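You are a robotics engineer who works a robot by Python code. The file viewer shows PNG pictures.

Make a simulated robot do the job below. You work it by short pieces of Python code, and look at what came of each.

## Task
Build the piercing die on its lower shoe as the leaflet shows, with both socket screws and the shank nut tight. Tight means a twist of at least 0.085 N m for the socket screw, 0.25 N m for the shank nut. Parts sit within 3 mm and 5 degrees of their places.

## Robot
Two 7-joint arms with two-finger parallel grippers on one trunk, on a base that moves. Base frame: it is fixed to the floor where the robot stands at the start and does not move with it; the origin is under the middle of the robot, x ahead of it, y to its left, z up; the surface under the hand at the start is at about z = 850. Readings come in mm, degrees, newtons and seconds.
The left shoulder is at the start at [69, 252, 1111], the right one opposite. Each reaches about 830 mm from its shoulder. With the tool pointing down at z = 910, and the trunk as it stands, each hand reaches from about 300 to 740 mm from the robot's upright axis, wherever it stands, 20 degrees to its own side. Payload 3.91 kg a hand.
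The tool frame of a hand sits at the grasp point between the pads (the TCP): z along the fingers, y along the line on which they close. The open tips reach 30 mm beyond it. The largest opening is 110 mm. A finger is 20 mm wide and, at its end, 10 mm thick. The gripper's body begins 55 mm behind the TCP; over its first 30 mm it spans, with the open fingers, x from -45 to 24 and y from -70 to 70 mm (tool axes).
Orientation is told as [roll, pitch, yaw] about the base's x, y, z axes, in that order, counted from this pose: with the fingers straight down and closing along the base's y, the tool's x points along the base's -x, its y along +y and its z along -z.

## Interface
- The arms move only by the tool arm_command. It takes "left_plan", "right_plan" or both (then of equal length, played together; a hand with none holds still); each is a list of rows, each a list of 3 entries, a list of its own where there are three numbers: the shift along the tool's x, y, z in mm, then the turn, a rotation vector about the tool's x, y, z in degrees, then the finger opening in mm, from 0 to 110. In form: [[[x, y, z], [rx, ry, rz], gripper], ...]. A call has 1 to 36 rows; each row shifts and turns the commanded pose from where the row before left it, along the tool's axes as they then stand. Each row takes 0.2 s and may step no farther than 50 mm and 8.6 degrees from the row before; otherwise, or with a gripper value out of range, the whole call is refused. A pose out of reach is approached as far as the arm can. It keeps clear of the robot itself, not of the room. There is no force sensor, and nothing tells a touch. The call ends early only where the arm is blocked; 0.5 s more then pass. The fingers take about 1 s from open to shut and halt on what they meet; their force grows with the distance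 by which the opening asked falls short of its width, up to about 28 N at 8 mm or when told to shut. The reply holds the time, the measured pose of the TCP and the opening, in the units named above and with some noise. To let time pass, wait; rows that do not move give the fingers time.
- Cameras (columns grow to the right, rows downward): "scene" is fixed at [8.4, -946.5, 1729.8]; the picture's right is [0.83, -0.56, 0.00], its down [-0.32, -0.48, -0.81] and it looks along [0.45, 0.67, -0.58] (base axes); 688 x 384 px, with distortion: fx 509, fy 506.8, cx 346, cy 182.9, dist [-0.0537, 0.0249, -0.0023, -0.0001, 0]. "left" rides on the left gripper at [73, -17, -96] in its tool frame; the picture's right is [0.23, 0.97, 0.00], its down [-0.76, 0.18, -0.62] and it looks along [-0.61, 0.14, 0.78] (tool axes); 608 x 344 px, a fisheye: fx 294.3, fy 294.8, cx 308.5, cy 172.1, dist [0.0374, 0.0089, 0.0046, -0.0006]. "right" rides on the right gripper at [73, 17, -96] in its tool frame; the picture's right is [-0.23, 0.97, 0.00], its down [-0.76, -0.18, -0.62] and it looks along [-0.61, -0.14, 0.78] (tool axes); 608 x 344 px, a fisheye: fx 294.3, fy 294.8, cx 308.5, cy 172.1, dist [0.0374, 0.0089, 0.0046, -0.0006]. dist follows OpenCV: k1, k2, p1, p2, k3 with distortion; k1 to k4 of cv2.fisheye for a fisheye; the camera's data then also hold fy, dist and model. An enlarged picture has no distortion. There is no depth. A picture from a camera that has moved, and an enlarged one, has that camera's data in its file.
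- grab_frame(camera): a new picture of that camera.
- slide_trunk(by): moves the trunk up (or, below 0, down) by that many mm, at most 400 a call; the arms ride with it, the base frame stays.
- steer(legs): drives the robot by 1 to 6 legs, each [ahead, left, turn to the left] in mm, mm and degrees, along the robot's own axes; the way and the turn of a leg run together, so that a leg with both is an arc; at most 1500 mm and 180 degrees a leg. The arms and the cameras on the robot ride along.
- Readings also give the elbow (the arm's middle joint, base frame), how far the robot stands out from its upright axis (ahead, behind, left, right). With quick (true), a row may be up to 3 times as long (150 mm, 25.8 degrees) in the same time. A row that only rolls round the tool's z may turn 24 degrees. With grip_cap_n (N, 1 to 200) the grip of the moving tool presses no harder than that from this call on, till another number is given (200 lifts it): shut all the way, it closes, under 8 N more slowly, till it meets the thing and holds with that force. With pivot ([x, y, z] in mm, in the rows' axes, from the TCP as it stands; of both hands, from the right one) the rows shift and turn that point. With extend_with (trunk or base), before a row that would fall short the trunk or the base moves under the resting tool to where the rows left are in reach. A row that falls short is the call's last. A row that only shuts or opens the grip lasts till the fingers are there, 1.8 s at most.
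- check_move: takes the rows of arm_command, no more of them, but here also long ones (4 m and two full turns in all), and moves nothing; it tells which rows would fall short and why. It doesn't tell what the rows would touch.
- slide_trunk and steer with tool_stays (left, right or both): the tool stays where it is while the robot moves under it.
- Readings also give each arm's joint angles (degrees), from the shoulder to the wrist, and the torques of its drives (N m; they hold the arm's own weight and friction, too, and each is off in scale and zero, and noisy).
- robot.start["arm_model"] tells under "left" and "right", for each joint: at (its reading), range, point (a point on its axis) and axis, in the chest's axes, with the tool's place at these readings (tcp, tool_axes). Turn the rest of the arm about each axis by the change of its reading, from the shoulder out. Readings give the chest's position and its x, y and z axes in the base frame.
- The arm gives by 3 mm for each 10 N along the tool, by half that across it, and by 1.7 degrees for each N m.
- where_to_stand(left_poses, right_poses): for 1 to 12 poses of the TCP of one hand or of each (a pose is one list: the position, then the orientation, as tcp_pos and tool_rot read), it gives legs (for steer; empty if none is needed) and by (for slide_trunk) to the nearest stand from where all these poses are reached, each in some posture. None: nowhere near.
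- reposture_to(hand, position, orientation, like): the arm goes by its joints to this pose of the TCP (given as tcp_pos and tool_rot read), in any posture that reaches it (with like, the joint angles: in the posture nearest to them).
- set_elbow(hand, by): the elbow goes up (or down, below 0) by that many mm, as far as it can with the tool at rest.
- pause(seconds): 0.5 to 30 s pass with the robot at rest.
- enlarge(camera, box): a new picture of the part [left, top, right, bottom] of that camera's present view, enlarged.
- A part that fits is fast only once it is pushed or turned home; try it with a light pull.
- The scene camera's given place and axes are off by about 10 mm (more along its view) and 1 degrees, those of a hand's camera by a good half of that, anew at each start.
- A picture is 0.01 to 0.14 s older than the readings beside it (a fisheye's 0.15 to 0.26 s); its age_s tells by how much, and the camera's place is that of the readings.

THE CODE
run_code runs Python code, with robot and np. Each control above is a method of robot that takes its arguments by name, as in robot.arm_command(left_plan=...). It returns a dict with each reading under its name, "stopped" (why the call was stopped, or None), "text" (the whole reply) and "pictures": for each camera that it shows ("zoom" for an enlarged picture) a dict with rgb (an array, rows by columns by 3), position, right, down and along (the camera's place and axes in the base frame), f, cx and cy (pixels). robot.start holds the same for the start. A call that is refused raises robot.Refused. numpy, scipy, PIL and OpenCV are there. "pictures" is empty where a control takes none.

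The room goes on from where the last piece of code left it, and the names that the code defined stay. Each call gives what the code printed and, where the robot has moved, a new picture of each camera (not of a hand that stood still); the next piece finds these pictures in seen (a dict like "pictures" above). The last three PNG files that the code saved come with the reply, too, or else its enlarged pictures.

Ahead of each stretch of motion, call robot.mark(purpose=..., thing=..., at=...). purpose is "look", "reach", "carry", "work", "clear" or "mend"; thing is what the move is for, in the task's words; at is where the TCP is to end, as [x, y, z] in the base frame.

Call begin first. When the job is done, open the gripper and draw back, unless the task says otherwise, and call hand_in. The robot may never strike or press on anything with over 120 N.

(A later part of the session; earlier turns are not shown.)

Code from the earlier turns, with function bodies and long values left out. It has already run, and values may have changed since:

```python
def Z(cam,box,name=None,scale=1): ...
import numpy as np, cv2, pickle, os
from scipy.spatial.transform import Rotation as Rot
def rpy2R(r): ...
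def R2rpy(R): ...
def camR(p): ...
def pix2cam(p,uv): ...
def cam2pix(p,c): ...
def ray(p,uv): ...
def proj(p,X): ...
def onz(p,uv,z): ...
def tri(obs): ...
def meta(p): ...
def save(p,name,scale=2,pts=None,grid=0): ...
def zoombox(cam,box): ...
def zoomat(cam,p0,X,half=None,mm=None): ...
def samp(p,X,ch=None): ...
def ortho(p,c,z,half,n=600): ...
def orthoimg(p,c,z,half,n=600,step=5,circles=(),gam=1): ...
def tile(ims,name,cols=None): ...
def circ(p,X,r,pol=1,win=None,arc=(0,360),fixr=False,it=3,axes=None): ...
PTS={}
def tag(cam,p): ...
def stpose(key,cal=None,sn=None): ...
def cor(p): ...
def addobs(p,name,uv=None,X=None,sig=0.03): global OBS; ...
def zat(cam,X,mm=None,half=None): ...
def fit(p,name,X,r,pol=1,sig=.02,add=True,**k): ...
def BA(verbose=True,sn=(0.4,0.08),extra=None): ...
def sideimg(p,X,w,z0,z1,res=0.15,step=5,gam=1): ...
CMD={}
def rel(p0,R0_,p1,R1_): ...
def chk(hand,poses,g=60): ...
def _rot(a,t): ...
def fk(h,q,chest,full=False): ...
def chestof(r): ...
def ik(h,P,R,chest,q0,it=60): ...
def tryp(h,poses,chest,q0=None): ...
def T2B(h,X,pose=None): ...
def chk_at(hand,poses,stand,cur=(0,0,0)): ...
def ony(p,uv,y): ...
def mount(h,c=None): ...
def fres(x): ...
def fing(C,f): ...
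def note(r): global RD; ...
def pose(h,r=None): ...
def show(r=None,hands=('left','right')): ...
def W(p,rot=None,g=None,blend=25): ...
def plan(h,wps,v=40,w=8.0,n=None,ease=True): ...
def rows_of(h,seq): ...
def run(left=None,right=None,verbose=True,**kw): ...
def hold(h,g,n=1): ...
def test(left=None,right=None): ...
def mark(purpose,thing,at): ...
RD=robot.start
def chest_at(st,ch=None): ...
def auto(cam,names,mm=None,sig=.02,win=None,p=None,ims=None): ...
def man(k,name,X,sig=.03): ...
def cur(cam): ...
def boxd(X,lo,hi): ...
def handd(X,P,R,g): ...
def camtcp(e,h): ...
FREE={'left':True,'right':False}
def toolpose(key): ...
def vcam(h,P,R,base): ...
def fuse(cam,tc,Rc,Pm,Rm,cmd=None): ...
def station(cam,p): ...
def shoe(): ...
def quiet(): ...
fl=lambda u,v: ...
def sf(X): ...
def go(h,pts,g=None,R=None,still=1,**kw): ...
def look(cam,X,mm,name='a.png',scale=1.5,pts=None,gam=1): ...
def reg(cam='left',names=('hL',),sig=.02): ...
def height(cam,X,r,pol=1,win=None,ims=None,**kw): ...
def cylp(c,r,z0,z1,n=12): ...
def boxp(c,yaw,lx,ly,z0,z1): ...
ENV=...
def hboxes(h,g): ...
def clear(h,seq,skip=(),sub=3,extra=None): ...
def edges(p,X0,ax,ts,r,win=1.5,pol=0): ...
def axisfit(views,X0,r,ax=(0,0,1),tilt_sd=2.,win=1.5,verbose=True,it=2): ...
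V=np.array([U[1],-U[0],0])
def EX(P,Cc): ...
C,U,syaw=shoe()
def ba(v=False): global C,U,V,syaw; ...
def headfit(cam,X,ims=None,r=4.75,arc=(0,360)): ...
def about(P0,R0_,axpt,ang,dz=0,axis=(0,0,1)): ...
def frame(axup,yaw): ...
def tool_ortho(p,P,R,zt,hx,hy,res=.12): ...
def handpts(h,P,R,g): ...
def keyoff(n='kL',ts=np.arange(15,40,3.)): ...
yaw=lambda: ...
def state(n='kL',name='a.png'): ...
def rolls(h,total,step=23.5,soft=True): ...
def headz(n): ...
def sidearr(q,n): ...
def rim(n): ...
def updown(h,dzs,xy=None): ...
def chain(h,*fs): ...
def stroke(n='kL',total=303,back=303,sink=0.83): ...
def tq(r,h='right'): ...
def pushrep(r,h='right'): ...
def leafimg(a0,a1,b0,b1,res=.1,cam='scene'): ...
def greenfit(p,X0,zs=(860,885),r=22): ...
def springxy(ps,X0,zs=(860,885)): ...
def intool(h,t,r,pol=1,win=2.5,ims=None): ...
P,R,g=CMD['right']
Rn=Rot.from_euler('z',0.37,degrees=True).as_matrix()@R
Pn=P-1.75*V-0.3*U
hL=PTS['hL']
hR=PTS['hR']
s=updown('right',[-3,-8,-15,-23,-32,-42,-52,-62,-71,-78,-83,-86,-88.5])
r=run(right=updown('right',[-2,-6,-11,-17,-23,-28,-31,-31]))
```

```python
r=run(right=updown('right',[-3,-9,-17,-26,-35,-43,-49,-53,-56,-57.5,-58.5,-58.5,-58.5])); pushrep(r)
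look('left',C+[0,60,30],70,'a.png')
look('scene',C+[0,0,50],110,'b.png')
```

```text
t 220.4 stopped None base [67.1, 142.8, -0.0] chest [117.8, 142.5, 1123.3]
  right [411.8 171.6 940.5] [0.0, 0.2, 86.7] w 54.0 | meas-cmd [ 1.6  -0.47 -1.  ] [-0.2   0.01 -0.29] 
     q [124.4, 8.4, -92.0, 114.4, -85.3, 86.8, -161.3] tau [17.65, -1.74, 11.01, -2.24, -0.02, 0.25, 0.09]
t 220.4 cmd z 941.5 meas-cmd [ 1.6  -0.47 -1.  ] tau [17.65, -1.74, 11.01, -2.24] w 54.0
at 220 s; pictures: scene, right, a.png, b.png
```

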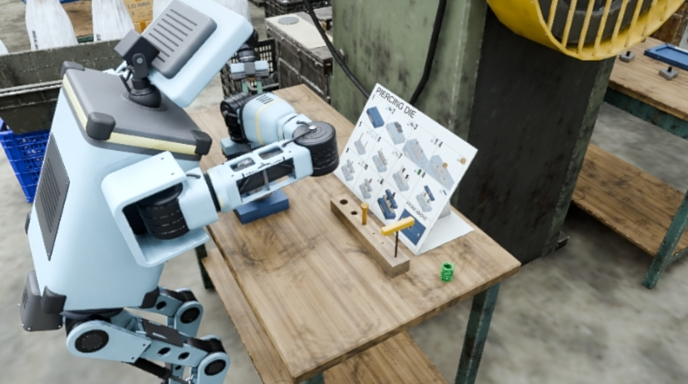

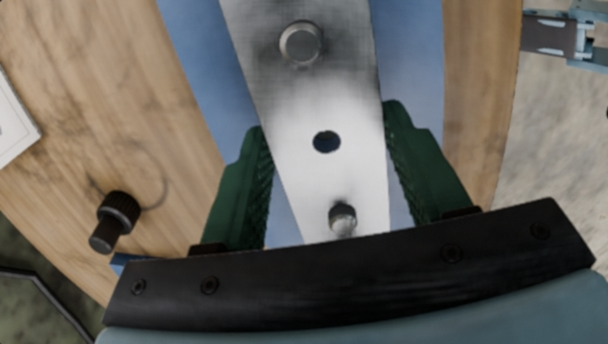

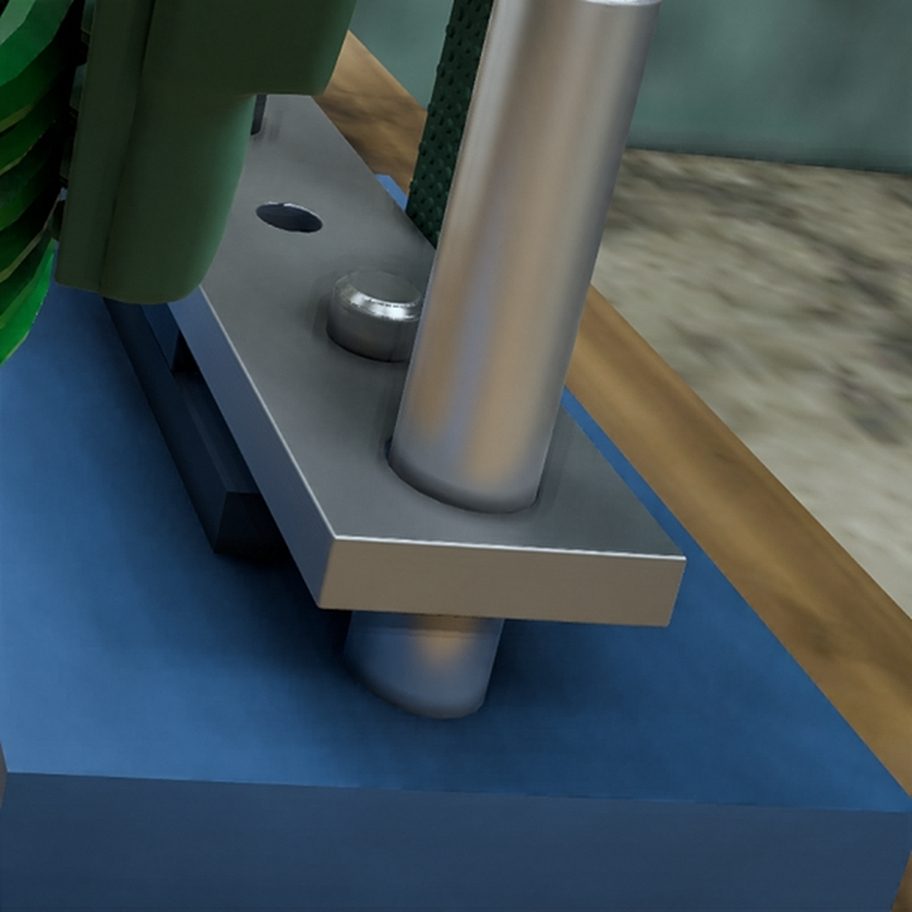

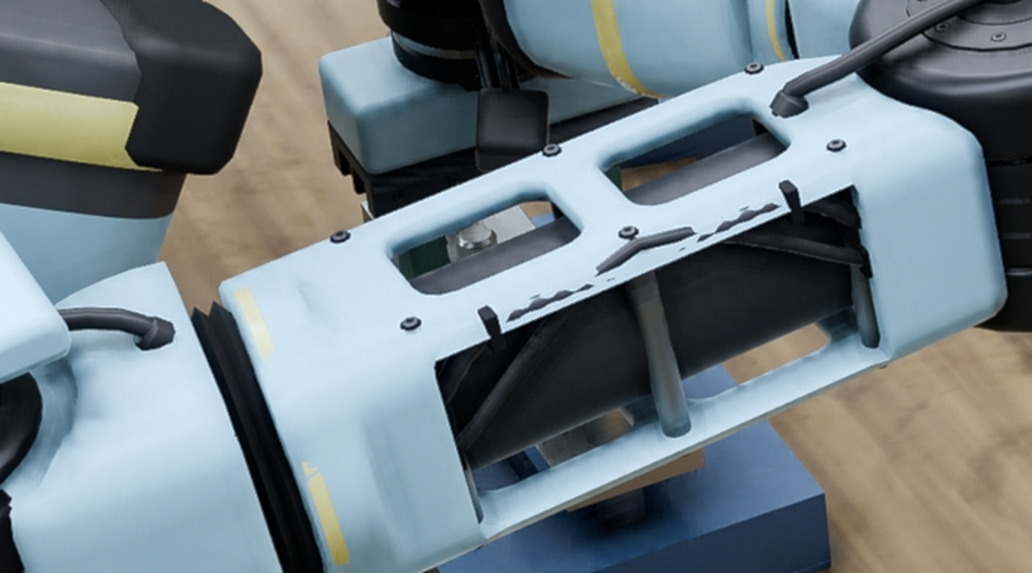

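```python
ims=[]
print('centre',intool('right',(-.47,-.09,19.7),5.2,1,ims=ims))
for zt in (10.7,):
    print('bossR',intool('right',(48.5,0,zt),6.2,1,win=2.5,ims=ims))
p0=tag('right',robot.grab_frame(camera='right')['pictures']['right']); P,R=toolpose(p0['key']); print(P,R2rpy(R))
for sgn in (1,-1):
    X=P+R@np.array([sgn*49,0,15.]); q=cor(zat('right',X,mm=20))
    ims.append(orthoimg(q,X,P[2]-19.7,16,n=300,circles=[(X[0],X[1],8)]))
    ims.append(orthoimg(q,X,P[2]-10.7,16,n=300,circles=[(X[0],X[1],8)]))
tile(ims,'a.png',cols=3)
q=cor(zat('left',C+49*U+[0,0,40],mm=22)); tile([sideimg(q,C+49*U,20,905,945,res=.07)],'b.png')
```

```text
centre (array([-0.59, -0.01, 19.7 ]), np.float64(13.53091479241094), np.float64(0.05002077603190891))
bossR (array([47.58, -0.13, 10.7 ]), np.float64(12.118775587929655), np.float64(0.007523117605445329))
[412.76 172.19 940.77] [-0.01  0.2  86.72]
at 220 s; pictures: a.png, b.png
```

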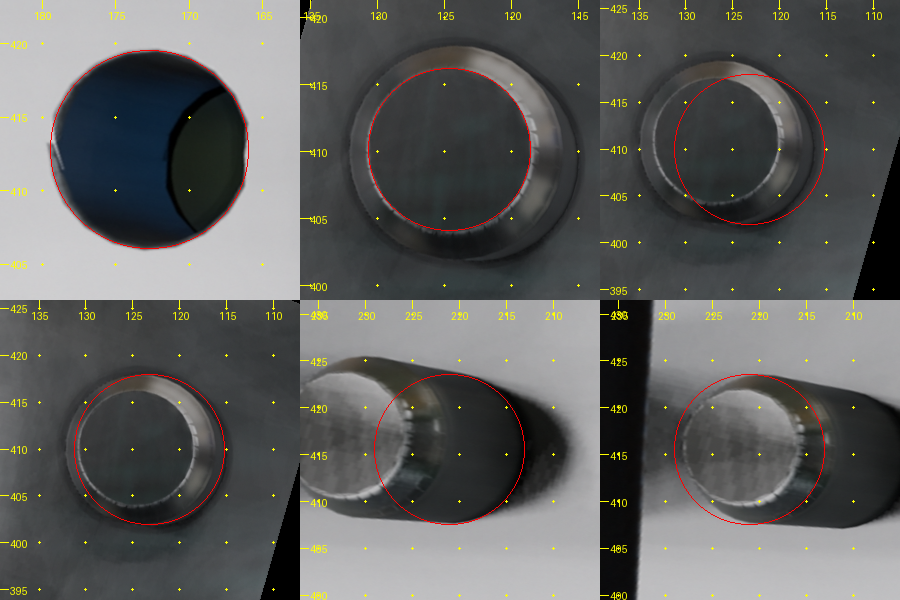

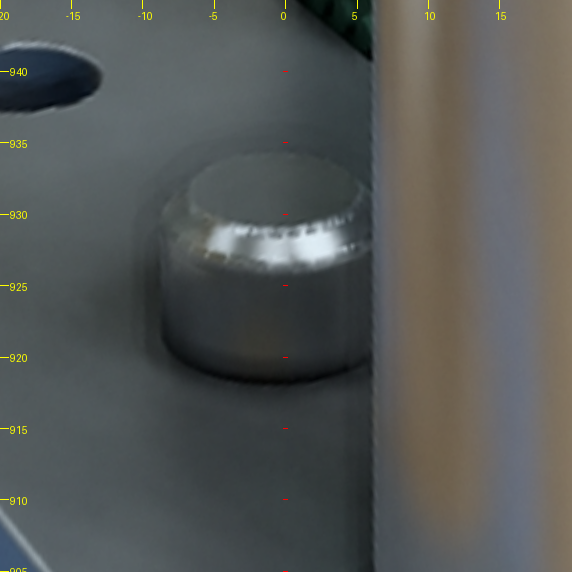

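```python
print(robot.start['arm_model']['right']['joints'][6] if 'joints' in robot.start['arm_model']['right'] else robot.start['arm_model']['right'])
ENV.pop('lefthand',None)
bL=C+48.4*U; bR=C-48.4*U
P,R,g=CMD['right']
Pc=P+[1.0,0,0]
sR=chain('right',lambda:[(Pc,R,64),(Pc,R,72)],
  lambda:plan('right',[W([Pc[0],Pc[1],1062],R,72,blend=18),W([470,20,1085],[0,0,68],66,blend=60),W([590,-290,1075],[0,0,12],58,blend=60),W([652,-381,1020],[0,0,-5],56,blend=25),W([655,-382,965],[0,0,-5],56)],v=42))
print(len(sR),clear('right',sR))
RL=rpy2R([0,0,-93.4]); PL=np.array([bL[0],bL[1],989.])-RL@np.array([.8,-.3,0])-[0,.65,0]
sL=plan('left',[W([470,245,1040],[0,-10,-98],0,blend=40),W(PL+[0,0,25],RL,0,blend=15),W(PL,RL,0)],v=30)
print(len(sL),clear('left',sL,extra=[((-15,15),(-15,15),(7,51))]) if False else clear('left',sL))
print(hboxes('left',28))
test(right=sR)
print([ (np.round(s[0]),np.round(R2rpy(s[1]))) for s in sR[::3]])
```

```text
{'at': [130.73, 18.92, -65.66, 99.41, -72.93, 115.16, -93.14], 'range': [[-66.0, 170.0], [-23.0, 147.0], [-147.0, 147.0], [2.0, 144.0], [-164.0, 164.0], [-115.0, 115.0], [-172.0, 172.0]], 'point': [[20.0, -182.0, 0.0], [20.0, -252.0, 0.0], [91.6, -284.4, 61.6], [257.2, -334.0, 220.6], [262.3, -250.6, 280.4], [228.6, -61.9, 363.4], [255.2, -61.9, 315.3]], 'axis': [[0.0, -1.0, 0.0], [0.6524, 0.0, -0.7578], [0.7169, -0.3242, 0.6172], [-0.6957, -0.39, 0.6033], [-0.1617, 0.9033, 0.3974], [-0.8733, 0.0566, -0.4839], [0.4847, 0.0009, -0.8747]], 'slides': [False, False, False, False, False, False, False], 'tcp': [320.7, -61.7, 197.2], 'tool_axes': [[-0.8747, 0.0018, -0.4847], [0.0011, 1.0, 0.0017], [0.4847, 0.0009, -0.8747]]}
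23 {'block': 2.5, 'key': 17.3, 'scrR': 23.7, 'scrL': 25.0, 'shoe': 26.5, 'pS': 30.5, 'pB': 32.7}
10 {'pB': 12.5}
[([-10, 14.0, 10], [10, 24.5, 30]), ([-10.5, 14.0, -45], [10.5, 29.0, 10]), ([-13, 14.0, -56], [13, 30.0, -45]), ([-10, -24.5, 10], [10, -14.0, 30]), ([-10.5, -29.0, -45], [10.5, -14.0, 10]), ([-13, -30.0, -56], [13, -14.0, -45]), ([-23.5, -57, -100], [23.5, 57, -55]), ([-45, -17, -95], [0, 17, -56]), ([-36, -36, -160], [36, 36, -95]), ([66, np.float64(-34.32741182763036), -130], [102, 1, -93]), ([20, -20, -130], [70, 20, -105]), ([-60, -60, -230], [60, 60, -152])]
[(array([411., 172., 942.]), array([ 0.,  0., 87.])), (array([ 411.,  172., 1000.]), array([ 0.,  0., 87.])), (array([ 434.,  113., 1071.]), array([ 0.,  0., 80.])), (array([ 477.,    1., 1083.]), array([ 0.,  0., 65.])), (array([ 521., -112., 1081.]), array([ 0.,  0., 44.])), (array([ 565., -225., 1077.]), array([ 0.,  0., 24.])), (array([ 617., -329., 1051.]), array([0., 0., 5.])), (array([ 654., -382.,  977.]), array([ 0.,  0., -5.]))]
at 220 s; pictures: scene
```

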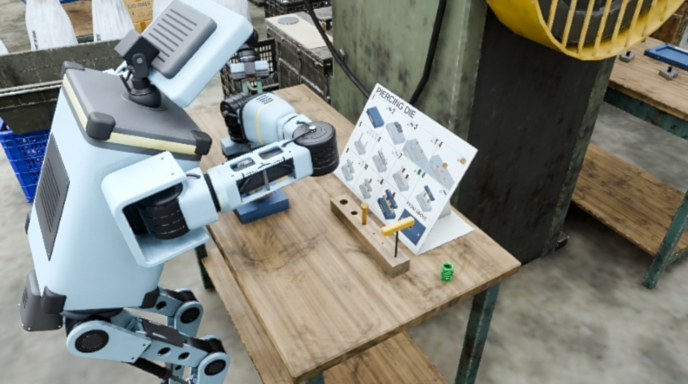

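```python
sR=chain('right',lambda:[(Pc,R,64),(Pc,R,72)],
  lambda:plan('right',[W([Pc[0],Pc[1],1066],R,72,blend=18),W([460,20,1085],[0,0,66],66,blend=60),W([570,-290,1085],[0,0,14],58,blend=60),W([650,-382,1045],[0,0,-3],56,blend=30),W([655,-382,965],[0,0,-5],56)],v=42))
print(len(sR),clear('right',sR))
print(test(right=sR))
SPR=[([-15,-15,7],[15,15,51])]
sL=plan('left',[W([480,235,1035],[0,-12,-98],0,blend=40),W(PL+[0,0,25],RL,0,blend=15),W(PL,RL,0)],v=30)
print(len(sL),clear('left',[(a,b,28) for a,b,c in sL],extra=SPR))
print([ (np.round(s[0]),np.round(R2rpy(s[1]))) for s in sL])
```

```text
23 {'block': 2.5, 'scrR': 23.7, 'scrL': 25.0, 'shoe': 26.5, 'pS': 30.5, 'pB': 32.7, 'key': 34.4}
right hand would fall short: row 20 (row 20: joint 7 at its end (1 is at the shoulder); short by 12.0 mm and 1.0 degrees; another posture of the arm reaches the last pose; with extend_with the robot looks for a place from which the rows are in reach)
10 {'pB': 10.6, 'block': 31.0, 'scrL': 35.0}
[(array([ 539.,  373., 1040.]), array([  -0.,  -34., -109.])), (array([ 527.,  345., 1039.]), array([  -1.,  -30., -107.])), (array([ 516.,  318., 1038.]), array([  -1.,  -25., -104.])), (array([ 504.,  291., 1037.]), array([  -1.,  -21., -102.])), (array([ 492.,  264., 1036.]), array([  -0.,  -17., -100.])), (array([ 475.,  241., 1032.]), array([ -0., -12., -98.])), (array([ 450.,  228., 1025.]), array([ -0.,  -6., -96.])), (array([ 423.,  221., 1016.]), array([ -0.,  -1., -94.])), (array([415., 220., 998.]), array([  0.,   0., -93.])), (array([415., 220., 989.]), array([  0.,   0., -93.]))]
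at 220 s; pictures: scene
```

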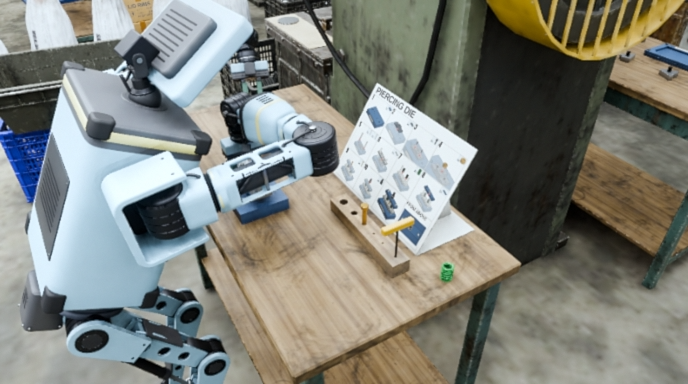

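```python
sR=chain('right',lambda:[(Pc,R,64),(Pc,R,72)],
  lambda:plan('right',[W([Pc[0],Pc[1],1066],R,72,blend=18),W([455,30,1085],[0,0,44],66,blend=60),W([520,-150,1085],[0,0,-5],60,blend=60),W([585,-320,1080],[0,0,-52],58,blend=60),W([650,-382,1045],[0,0,-80],56,blend=30),W([655,-382,965],[0,0,-90],56)],v=42,w=8.4))
print(len(sR),clear('right',sR))
print(test(right=sR))
sL=plan('left',[W([490,228,1036],[0,-12,-98],0,blend=40),W(PL+[0,-2,28],RL,0,blend=15),W(PL,RL,0)],v=30)
print(len(sL),clear('left',[(a,b,28) for a,b,c in sL],extra=SPR))
keep=list(CMD['right']); CMD['right']=list(sR[-1]); print(clear('right',updown('right',[-30,-65]))); CMD['right']=keep
n=len(sR)+3
sLL=hold('left',0,n-3-len(sL))+sL+[sL[-1]]*3; sRR=sR+[sR[-1]]*3
print(len(sLL),len(sRR),test(left=sLL,right=sRR))
```

```text
29 {'block': 2.5, 'scrR': 23.7, 'scrL': 25.0, 'shoe': 26.5, 'pS': 30.5, 'pB': 32.7}
every row is in reach
11 {'pB': 14.6, 'block': 31.0, 'scrL': 35.0}
{'sprR': 13.0, 'key': 21.8, 'leaf': 33.1}
32 32 every row is in reach
at 220 s; pictures: scene
```

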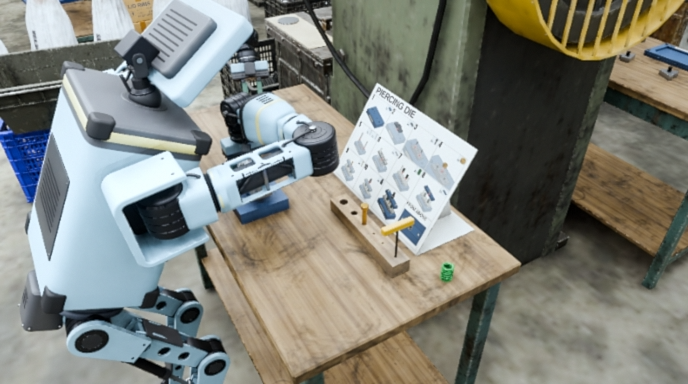

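```python
mark('clear','stripper plate',Pc)
r=run(right=sR[:2],verbose=False); print(r['right_grip_width'])
mark('reach','spring',[655,-382,900])
sRR=sR[2:]+[sR[-1]]*3
sLL=hold('left',0,len(sRR)-3-len(sL))+sL+[sL[-1]]*3
r=run(left=sLL,right=sRR)
FREE['left']=FREE['right']=True
look('left',bL+[0,0,50],70,'a.png')
look('right',[655,-382,875],45,'b.png')
look('scene',C+[0,0,70],110,'c.png')
```

```text
71.9
t 227.4 stopped None base [67.1, 142.8, -0.0] chest [116.7, 141.8, 1120.5]
  left [417.4 218.2 989.1] [0.3, -0.3, -93.1] w 28.6 | meas-cmd [ 2.26 -1.37  0.1 ] [-0.32 -0.28  0.3 ] 
     q [137.7, 28.9, -94.9, 127.8, 105.3, -83.1, 4.4] tau [13.53, 0.67, 6.38, -3.61, -0.03, -0.06, -0.02]
  right [ 653.9 -384.   965.8] [0.1, -0.4, -89.9] w 55.9 | meas-cmd [-1.1 -2.   0.8] [-0.4 -0.1  0.1] 
     q [127.1, 55.0, -96.3, 58.1, -86.6, 92.7, -87.4] tau [17.25, -4.43, 7.51, -1.37, 0.09, 0.07, 0.0]
at 227 s; pictures: scene, right, left, a.png, b.png, c.png
```

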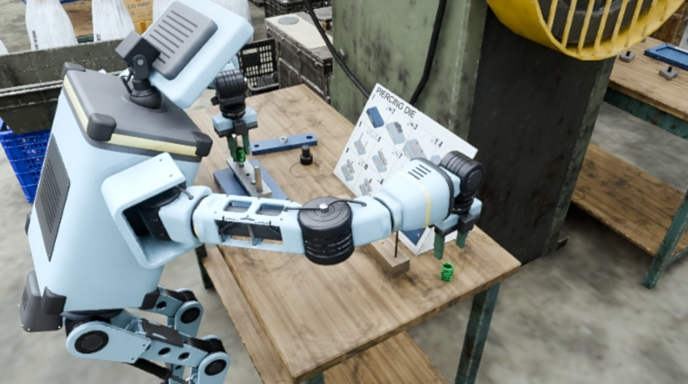

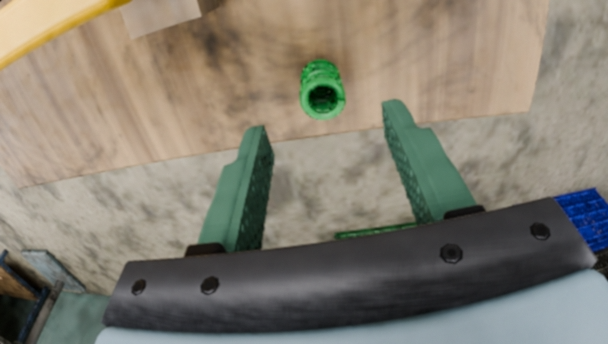

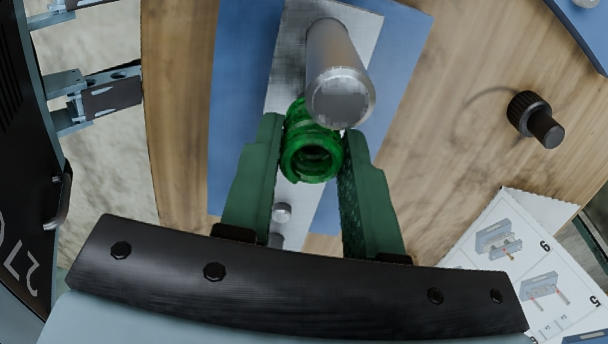

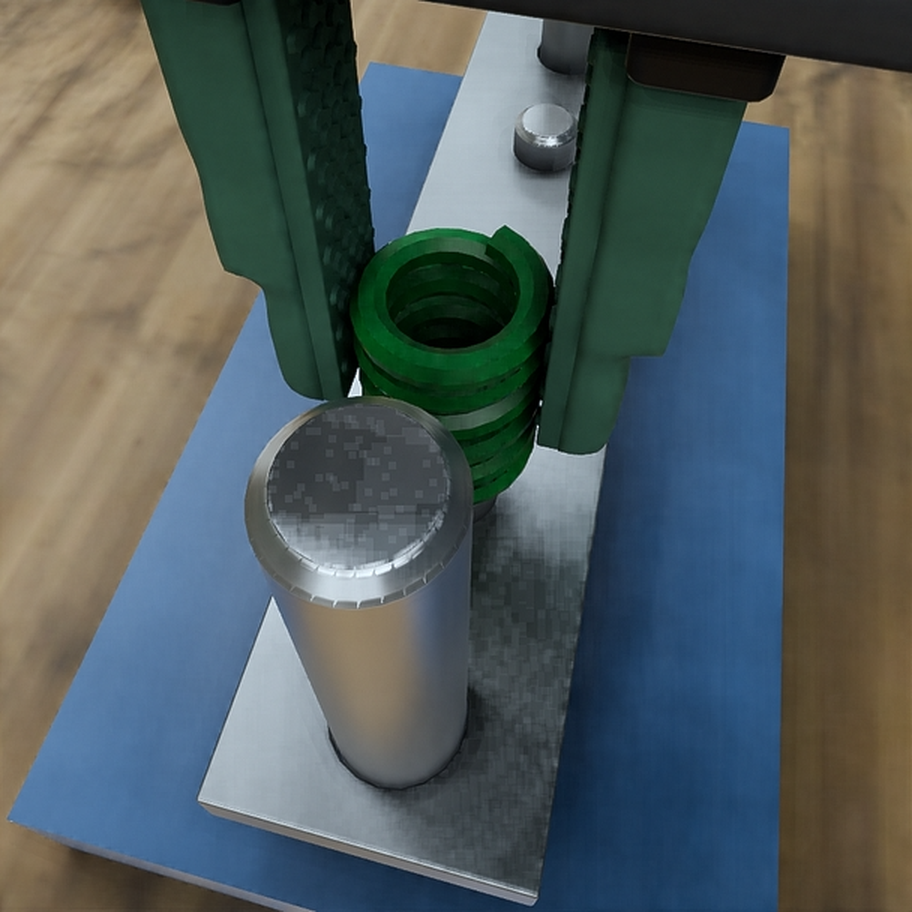

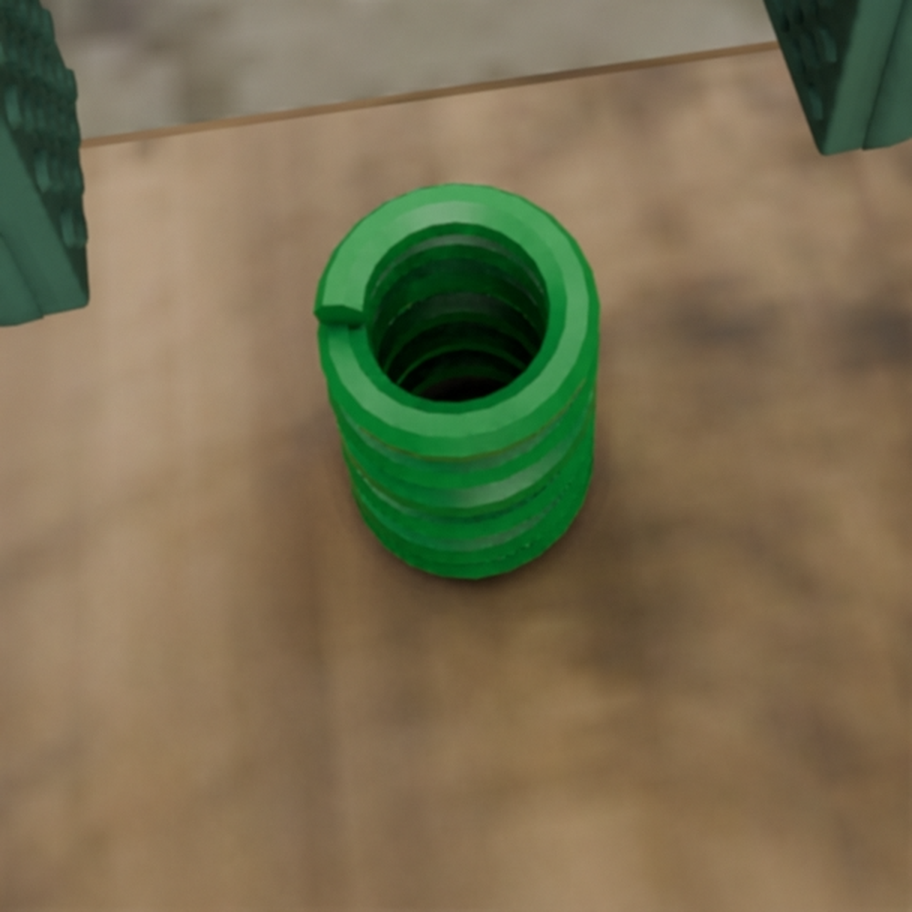

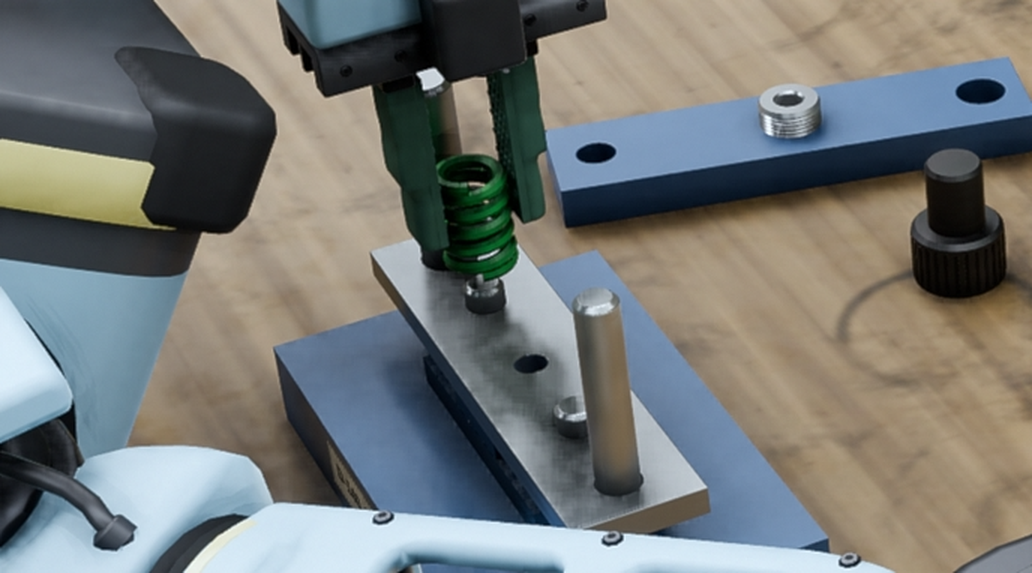

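```python
ims=[]
q=cor(zat('left',hL+[0,0,118.5],mm=16)); X,rr,e=circ(q,np.r_[hL[:2],1003.5],8.2,0,win=2); print('post top',sf(X),2*rr,e); ims.append(orthoimg(q,X,1003.5,14,n=300,circles=[(X[0],X[1],rr)]))
P,R=toolpose(q['key']); print('tool',P,R2rpy(R),'spring bottom',sf(P+R@[.8,-.3,50.5]))
q=cor(zat('left',bR+[0,0,46],mm=16)); ims.append(orthoimg(q,bR,931,14,n=300,circles=[(bR[0],bR[1],6)]))
q=cor(zat('left',hL+[0,0,36],mm=40)); ims.append(orthoimg(q,hL,921,34,n=300,circles=[(hL[0],hL[1],11)]))
Xs=P+R@[.8,-.3,7]; q=cor(zat('left',Xs,mm=20)); ims.append(orthoimg(q,Xs,Xs[2],18,n=300,circles=[(Xs[0],Xs[1],14),(Xs[0],Xs[1],9)]))
q=cor(zat('scene',bL+[0,0,55],mm=35)); ims.append(sideimg(q,bL,25,915,965,res=1/6))
tile(ims,'a.png',cols=3)
S0=np.array([655,-382,850.]); q=cor(zat('right',S0+[0,0,20],mm=35)); qs=zat('scene',S0+[0,0,20],mm=40)
S=springxy([q,qs],S0)
tile([orthoimg(q,np.r_[S,0],z,22,n=440,circles=[(S[0],S[1],14),(S[0],S[1],9)]) for z in (851,891)],'b.png')
print(toolpose(q['key'])[0])
```

```text
post top [  0.2   88.26 118.35] 16.650921736150256 0.07615565544076297
tool [415.82 219.13 988.96] [  0.23  -0.18 -93.24] spring bottom [ 0.94 47.19 53.31]
[ 654.21 -387.52] [(np.float64(0.05), np.float64(29.7)), (np.float64(0.05), np.float64(28.7))]
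[ 654.49 -382.38  965.22]
at 227 s; pictures: a.png, b.png
```

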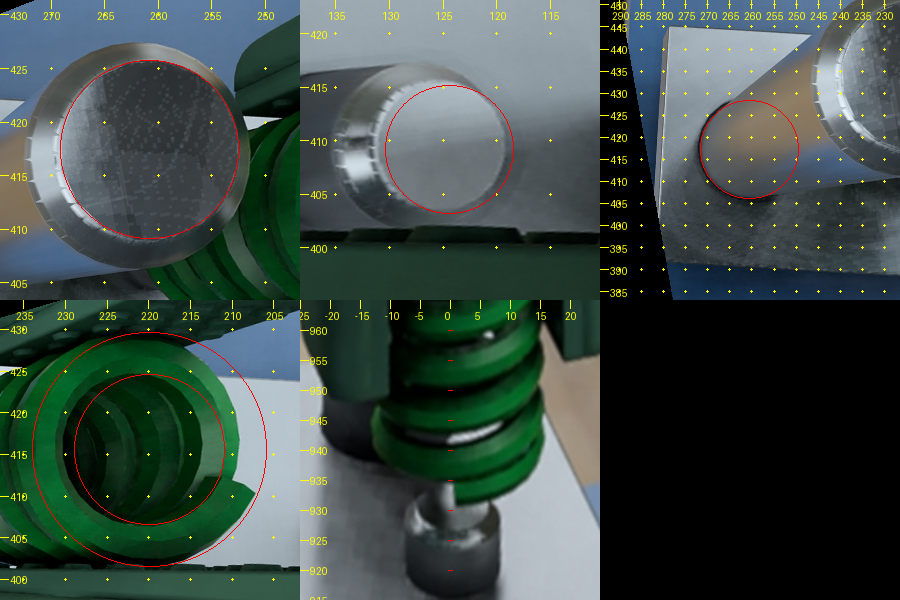

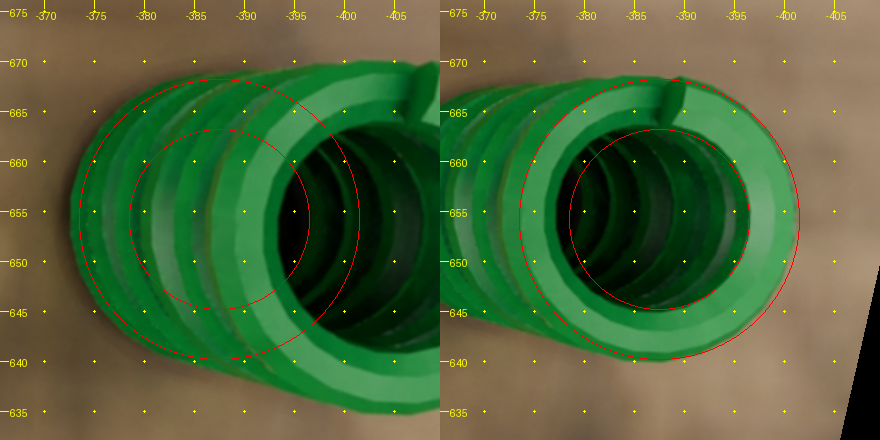

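```python
FREE['left']=FREE['right']=False
P,R,g=CMD['left']; Pn=P-.75*V+1.4*U
mark('carry','spring',[Pn[0],Pn[1],971])
sL=[(Pn+[0,0,d],R,g) for d in (-1.5,-4,-7,-10,-13,-15.5,-17.3,-18,-18,-18)]
Pr,Rr,gr=CMD['right']; T=np.array([654.6,-386.3,900.])
sR=plan('right',[W([T[0],T[1],935],Rr,50,blend=10),W(T,Rr,46)],n=7); sR=sR+[sR[-1]]*3
print(clear('right',sR))
r=run(left=sL,right=sR); pushrep(r,'left')
look('scene',bL+[0,0,55],45,'a.png')
look('right',[654,-386,880],40,'b.png')
```

```text
{'sprR': 7.6, 'key': 23.3, 'leaf': 33.5}
t 229.5 stopped None base [67.1, 142.8, -0.0] chest [116.7, 141.2, 1122.6]
  left [414.6 219.6 973.1] [0.3, -0.3, -93.1] w 28.6 | meas-cmd [ 0.13 -1.41  2.1 ] [-0.32 -0.28  0.3 ] 
     q [135.4, 28.8, -96.8, 128.7, 102.0, -81.8, 5.2] tau [13.48, 0.43, 6.52, -3.23, -0.05, -0.09, -0.03]
  right [ 655.  -387.6  900.3] [0.2, -0.3, -90.0] w 45.9 | meas-cmd [ 0.4 -1.3  0.3] [-0.3 -0.2  0. ] 
     q [120.4, 55.1, -98.1, 57.6, -85.9, 84.7, -88.0] tau [17.5, -2.31, 7.04, -1.43, 0.17, 0.04, 0.03]
t 229.5 cmd z 971.0 meas-cmd [ 0.13 -1.41  2.1 ] tau [13.48, 0.43, 6.52, -3.23] w 28.6
at 230 s; pictures: scene, right, left, a.png, b.png
```

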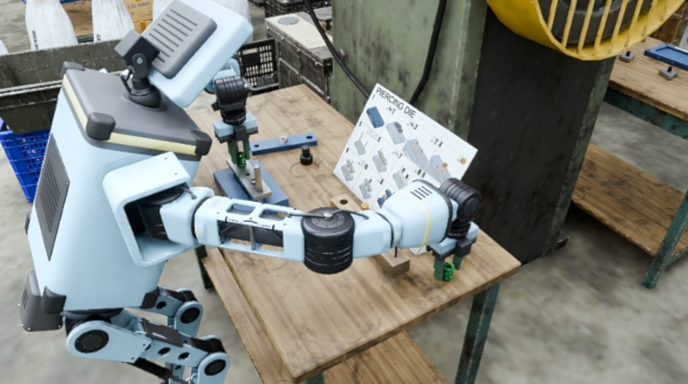

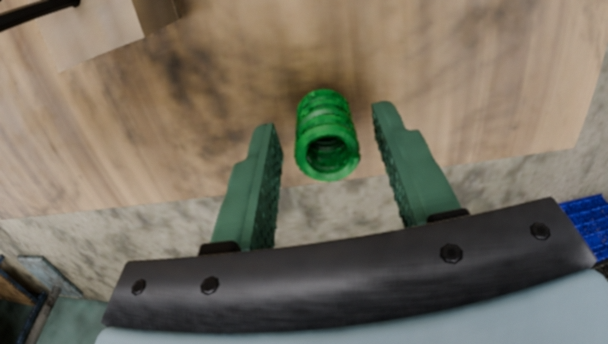

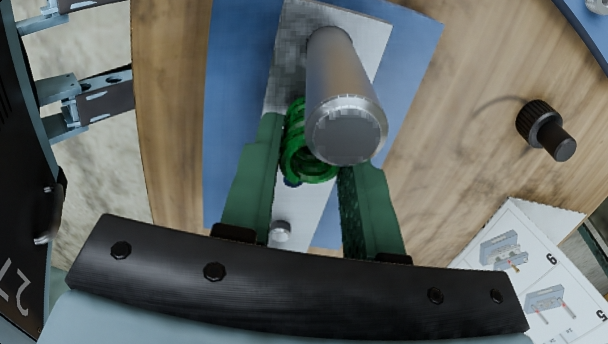

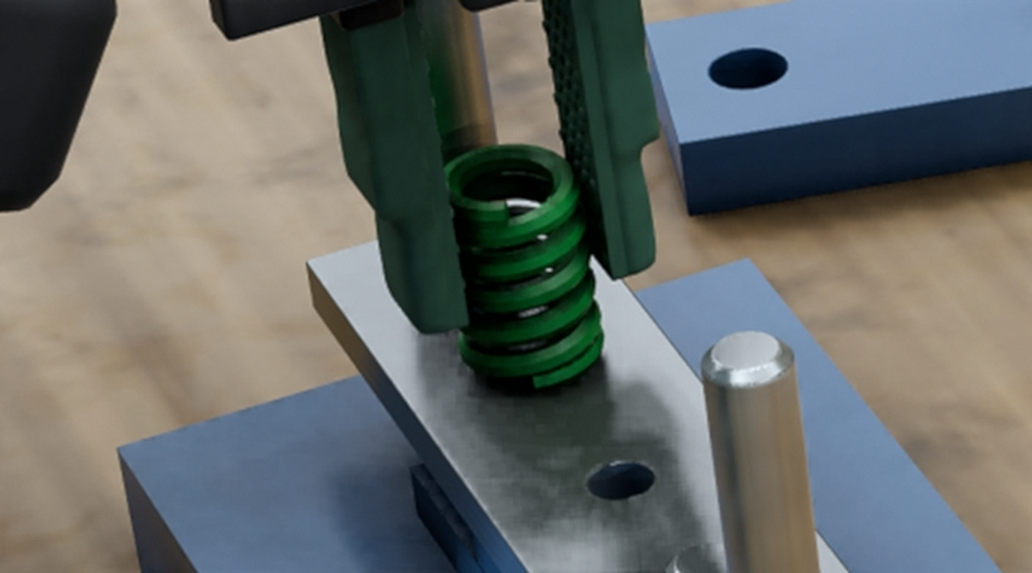

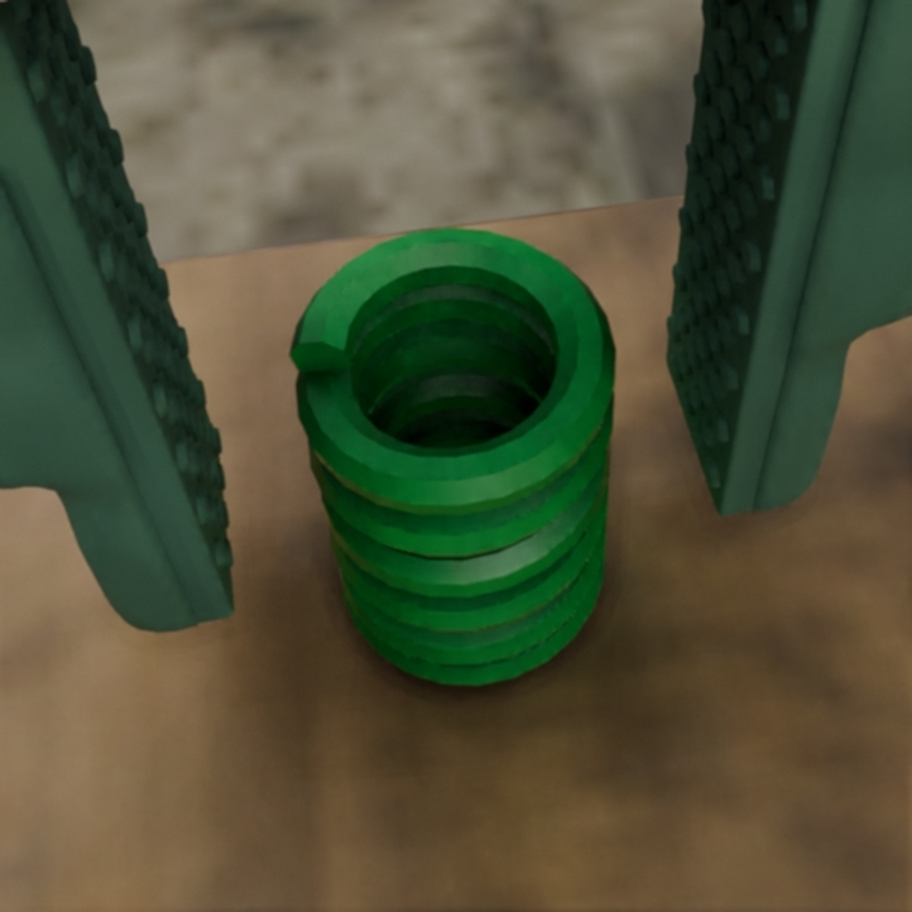

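```python
mark('reach','spring',CMD['right'][0])
r=run(left=hold('left',46,1)+hold('left',46,1),right=hold('right',0,2))
p0=tag('right',robot.grab_frame(camera='right')['pictures']['right']); P,R=toolpose(p0['key']); print(P,R2rpy(R))
q=cor(zat('right',P+[0,0,-28],mm=35)); qs=zat('scene',P+[0,0,-28],mm=40)
tile([orthoimg(q,P,z,22,n=440,circles=[(P[0],P[1],14),(P[0],P[1],9)]) for z in (851,891)],'b.png')
look('scene',bL+[0,0,55],45,'a.png')
```

```text
t 230.5 stopped None base [67.1, 142.8, -0.0] chest [116.6, 141.2, 1122.6]
  left [414.6 219.6 973.1] [0.3, -0.3, -93.1] w 45.7 | meas-cmd [ 0.13 -1.41  2.1 ] [-0.32 -0.28  0.3 ] 
     q [135.4, 28.8, -96.8, 128.7, 102.0, -81.8, 5.2] tau [13.38, 0.44, 6.19, -3.21, -0.05, -0.08, 0.0]
  right [ 655.  -387.7  900.4] [0.2, -0.3, -90.0] w 28.1 | meas-cmd [ 0.4 -1.4  0.4] [-0.3 -0.2  0. ] 
     q [120.4, 55.1, -98.1, 57.5, -85.9, 84.7, -88.0] tau [17.11, -3.55, 6.86, -1.27, 0.15, 0.05, -0.03]
[ 654.52 -387.55  899.73] [  0.17  -0.27 -89.96]
at 231 s; pictures: scene, right, left, b.png, a.png
```

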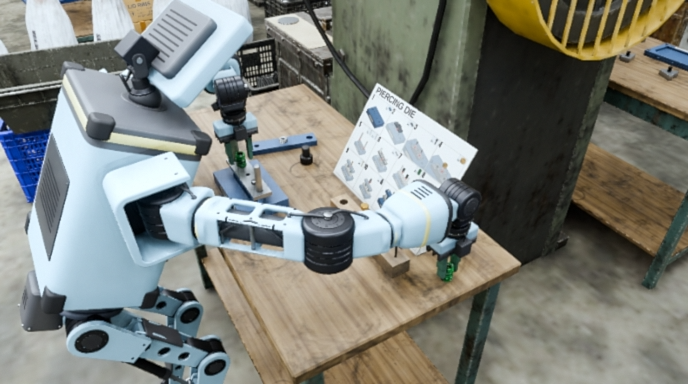

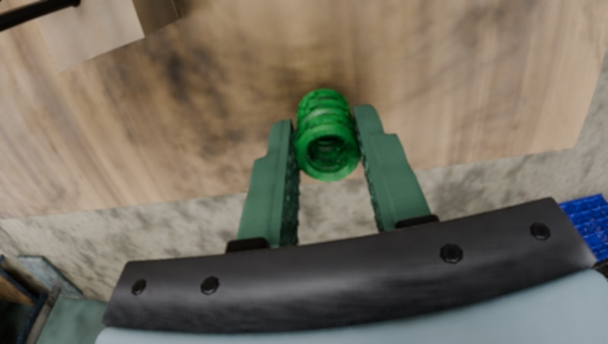

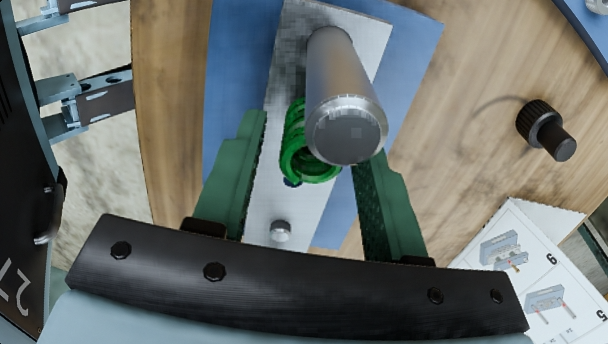

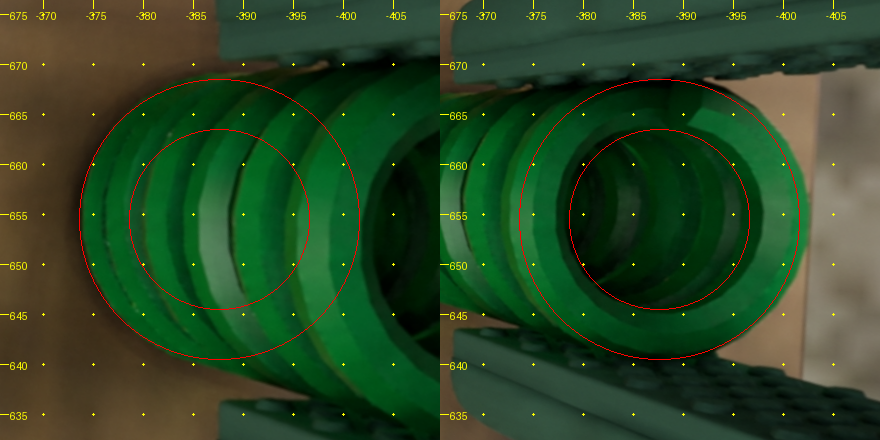

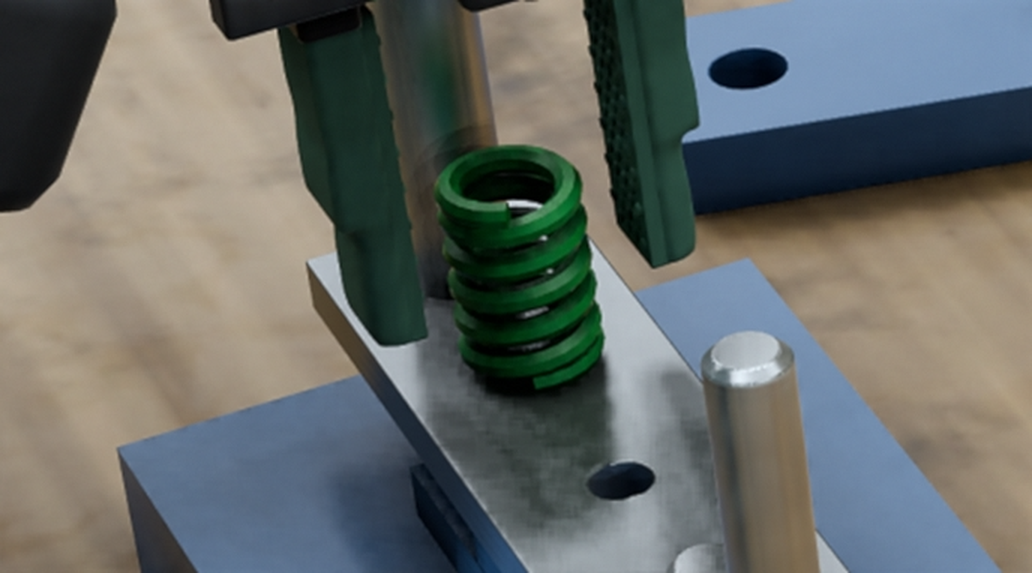

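```python
def cyl(c,r,z0,z1):
    a=np.linspace(0,2*np.pi,24,endpoint=False); return np.array([[c[0]+r*np.cos(t),c[1]+r*np.sin(t),z] for t in a for z in np.linspace(z0,z1,int((z1-z0)/4)+2)])
ENV.pop('sprR',None); ENV['sprL']=cyl(bL,14,921,965)
PL,RL,gl=CMD['left']; UC=(PTS['upB']+PTS['upS'])/2
sL=plan('left',[W([PL[0],PL[1],1050],RL,50,blend=20),W([520,280,1050],[0,0,-145],70,blend=50),W([UC[0]-8,UC[1]-5,1000],[0,0,-190],80,blend=30),W([UC[0],UC[1],945],[0,0,-196.5],80)],v=40,w=8.3)
PR,RR,gr=CMD['right']; RT=rpy2R([0,0,-93.4])
sR=plan('right',[W([PR[0]-3,PR[1],1010],RR,0,blend=40),W([590,-375,1085],RR,0,blend=50),W([470,-50,1095],RT,0,blend=60),W([bR[0]+8,bR[1]+3,1078],RT,0,blend=25),W([bR[0],bR[1]+.5,1020],RT,0,blend=10),W([bR[0],bR[1]+.5,990],RT,0)],v=45)
print(len(sL),clear('left',sL)); print(len(sR),clear('right',[(a,b,28) for a,b,c in sR],extra=SPR))
n=max(len(sL),len(sR))+3
sLL=sL+[sL[-1]]*(n-len(sL)); sRR=sR+[sR[-1]]*(n-len(sR))
print(test(left=sLL,right=sRR))
print([np.round(s[0]).tolist() for s in sR])
```

```text
17 {'sprL': 8.8, 'pB': 15.0}
20 {'pS': 14.6, 'key': 27.2, 'block': 32.3, 'scrR': 36.0, 'leaf': 37.0}
every row is in reach
[[654.0, -386.0, 920.0], [653.0, -386.0, 963.0], [646.0, -385.0, 1006.0], [624.0, -381.0, 1043.0], [596.0, -368.0, 1073.0], [575.0, -333.0, 1086.0], [559.0, -292.0, 1088.0], [544.0, -251.0, 1089.0], [529.0, -210.0, 1090.0], [514.0, -169.0, 1091.0], [499.0, -128.0, 1093.0], [484.0, -87.0, 1094.0], [470.0, -46.0, 1093.0], [457.0, -5.0, 1091.0], [444.0, 37.0, 1087.0], [432.0, 79.0, 1083.0], [419.0, 119.0, 1074.0], [411.0, 125.0, 1034.0], [409.0, 125.0, 1003.0], [409.0, 125.0, 990.0]]
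at 231 s; pictures: scene
```

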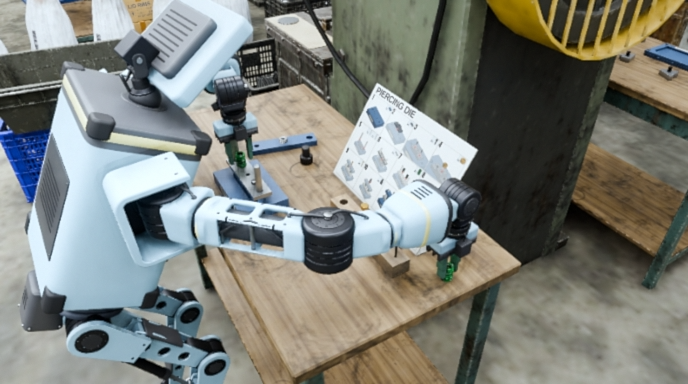

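```python
sR=plan('right',[W([PR[0]-3,PR[1],1010],RR,0,blend=40),W([590,-375,1085],RR,0,blend=50),W([495,-20,1090],RT,0,blend=60),W([450,122,1062],RT,0,blend=45),W([bR[0],bR[1]+.5,1030],RT,0,blend=18),W([bR[0],bR[1]+.5,990],RT,0)],v=40)
print(len(sR),clear('right',[(a,b,28) for a,b,c in sR],extra=SPR)); print([np.round(s[0]).tolist() for s in sR[-7:]])
n=max(len(sL),len(sR))+3
sLL=sL+[sL[-1]]*(n-len(sL)); sRR=sR+[sR[-1]]*(n-len(sR))
t=test(left=sLL,right=sRR); print(t)
if 'every' in t:
    mark('carry','spring',[bR[0],bR[1],971])
    r=run(left=sLL,right=sRR)
    FREE['left']=FREE['right']=True
    look('right',bR+[0,20,50],60,'a.png'); look('left',UC,70,'b.png'); look('scene',C+[0,0,70],110,'c.png')
```

```text
22 {'pS': 15.5, 'key': 26.7, 'block': 32.3, 'scrR': 36.0, 'leaf': 36.7}
[[483.0, 17.0, 1082.0], [472.0, 54.0, 1075.0], [460.0, 90.0, 1068.0], [440.0, 120.0, 1054.0], [413.0, 125.0, 1028.0], [409.0, 125.0, 1002.0], [409.0, 125.0, 990.0]]
every row is in reach
t 235.6 stopped None base [67.1, 142.8, -0.0] chest [117.5, 141.8, 1121.5]
  left [617.7 351.5 945. ] [0.3, 0.4, 163.6] w 79.7 | meas-cmd [ 1.37 -2.   -0.  ] [-0.4 -0.3  0.1] 
     q [121.8, 40.0, -89.8, 93.6, 92.3, -91.4, -142.6] tau [17.15, 0.25, 7.54, -1.85, -0.09, -0.04, 0.0]
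  right [411.1 125.  987.7] [0.1, -0.2, -93.5] w 28.1 | meas-cmd [ 1.92  0.1  -2.3 ] [-0.21 -0.09 -0.1 ] 
     q [139.0, 16.7, -95.7, 120.7, -73.3, 80.8, 15.0] tau [14.66, -0.97, 7.78, -3.02, 0.17, 0.09, 0.0]
at 236 s; pictures: scene, right, left, a.png, b.png, c.png
```

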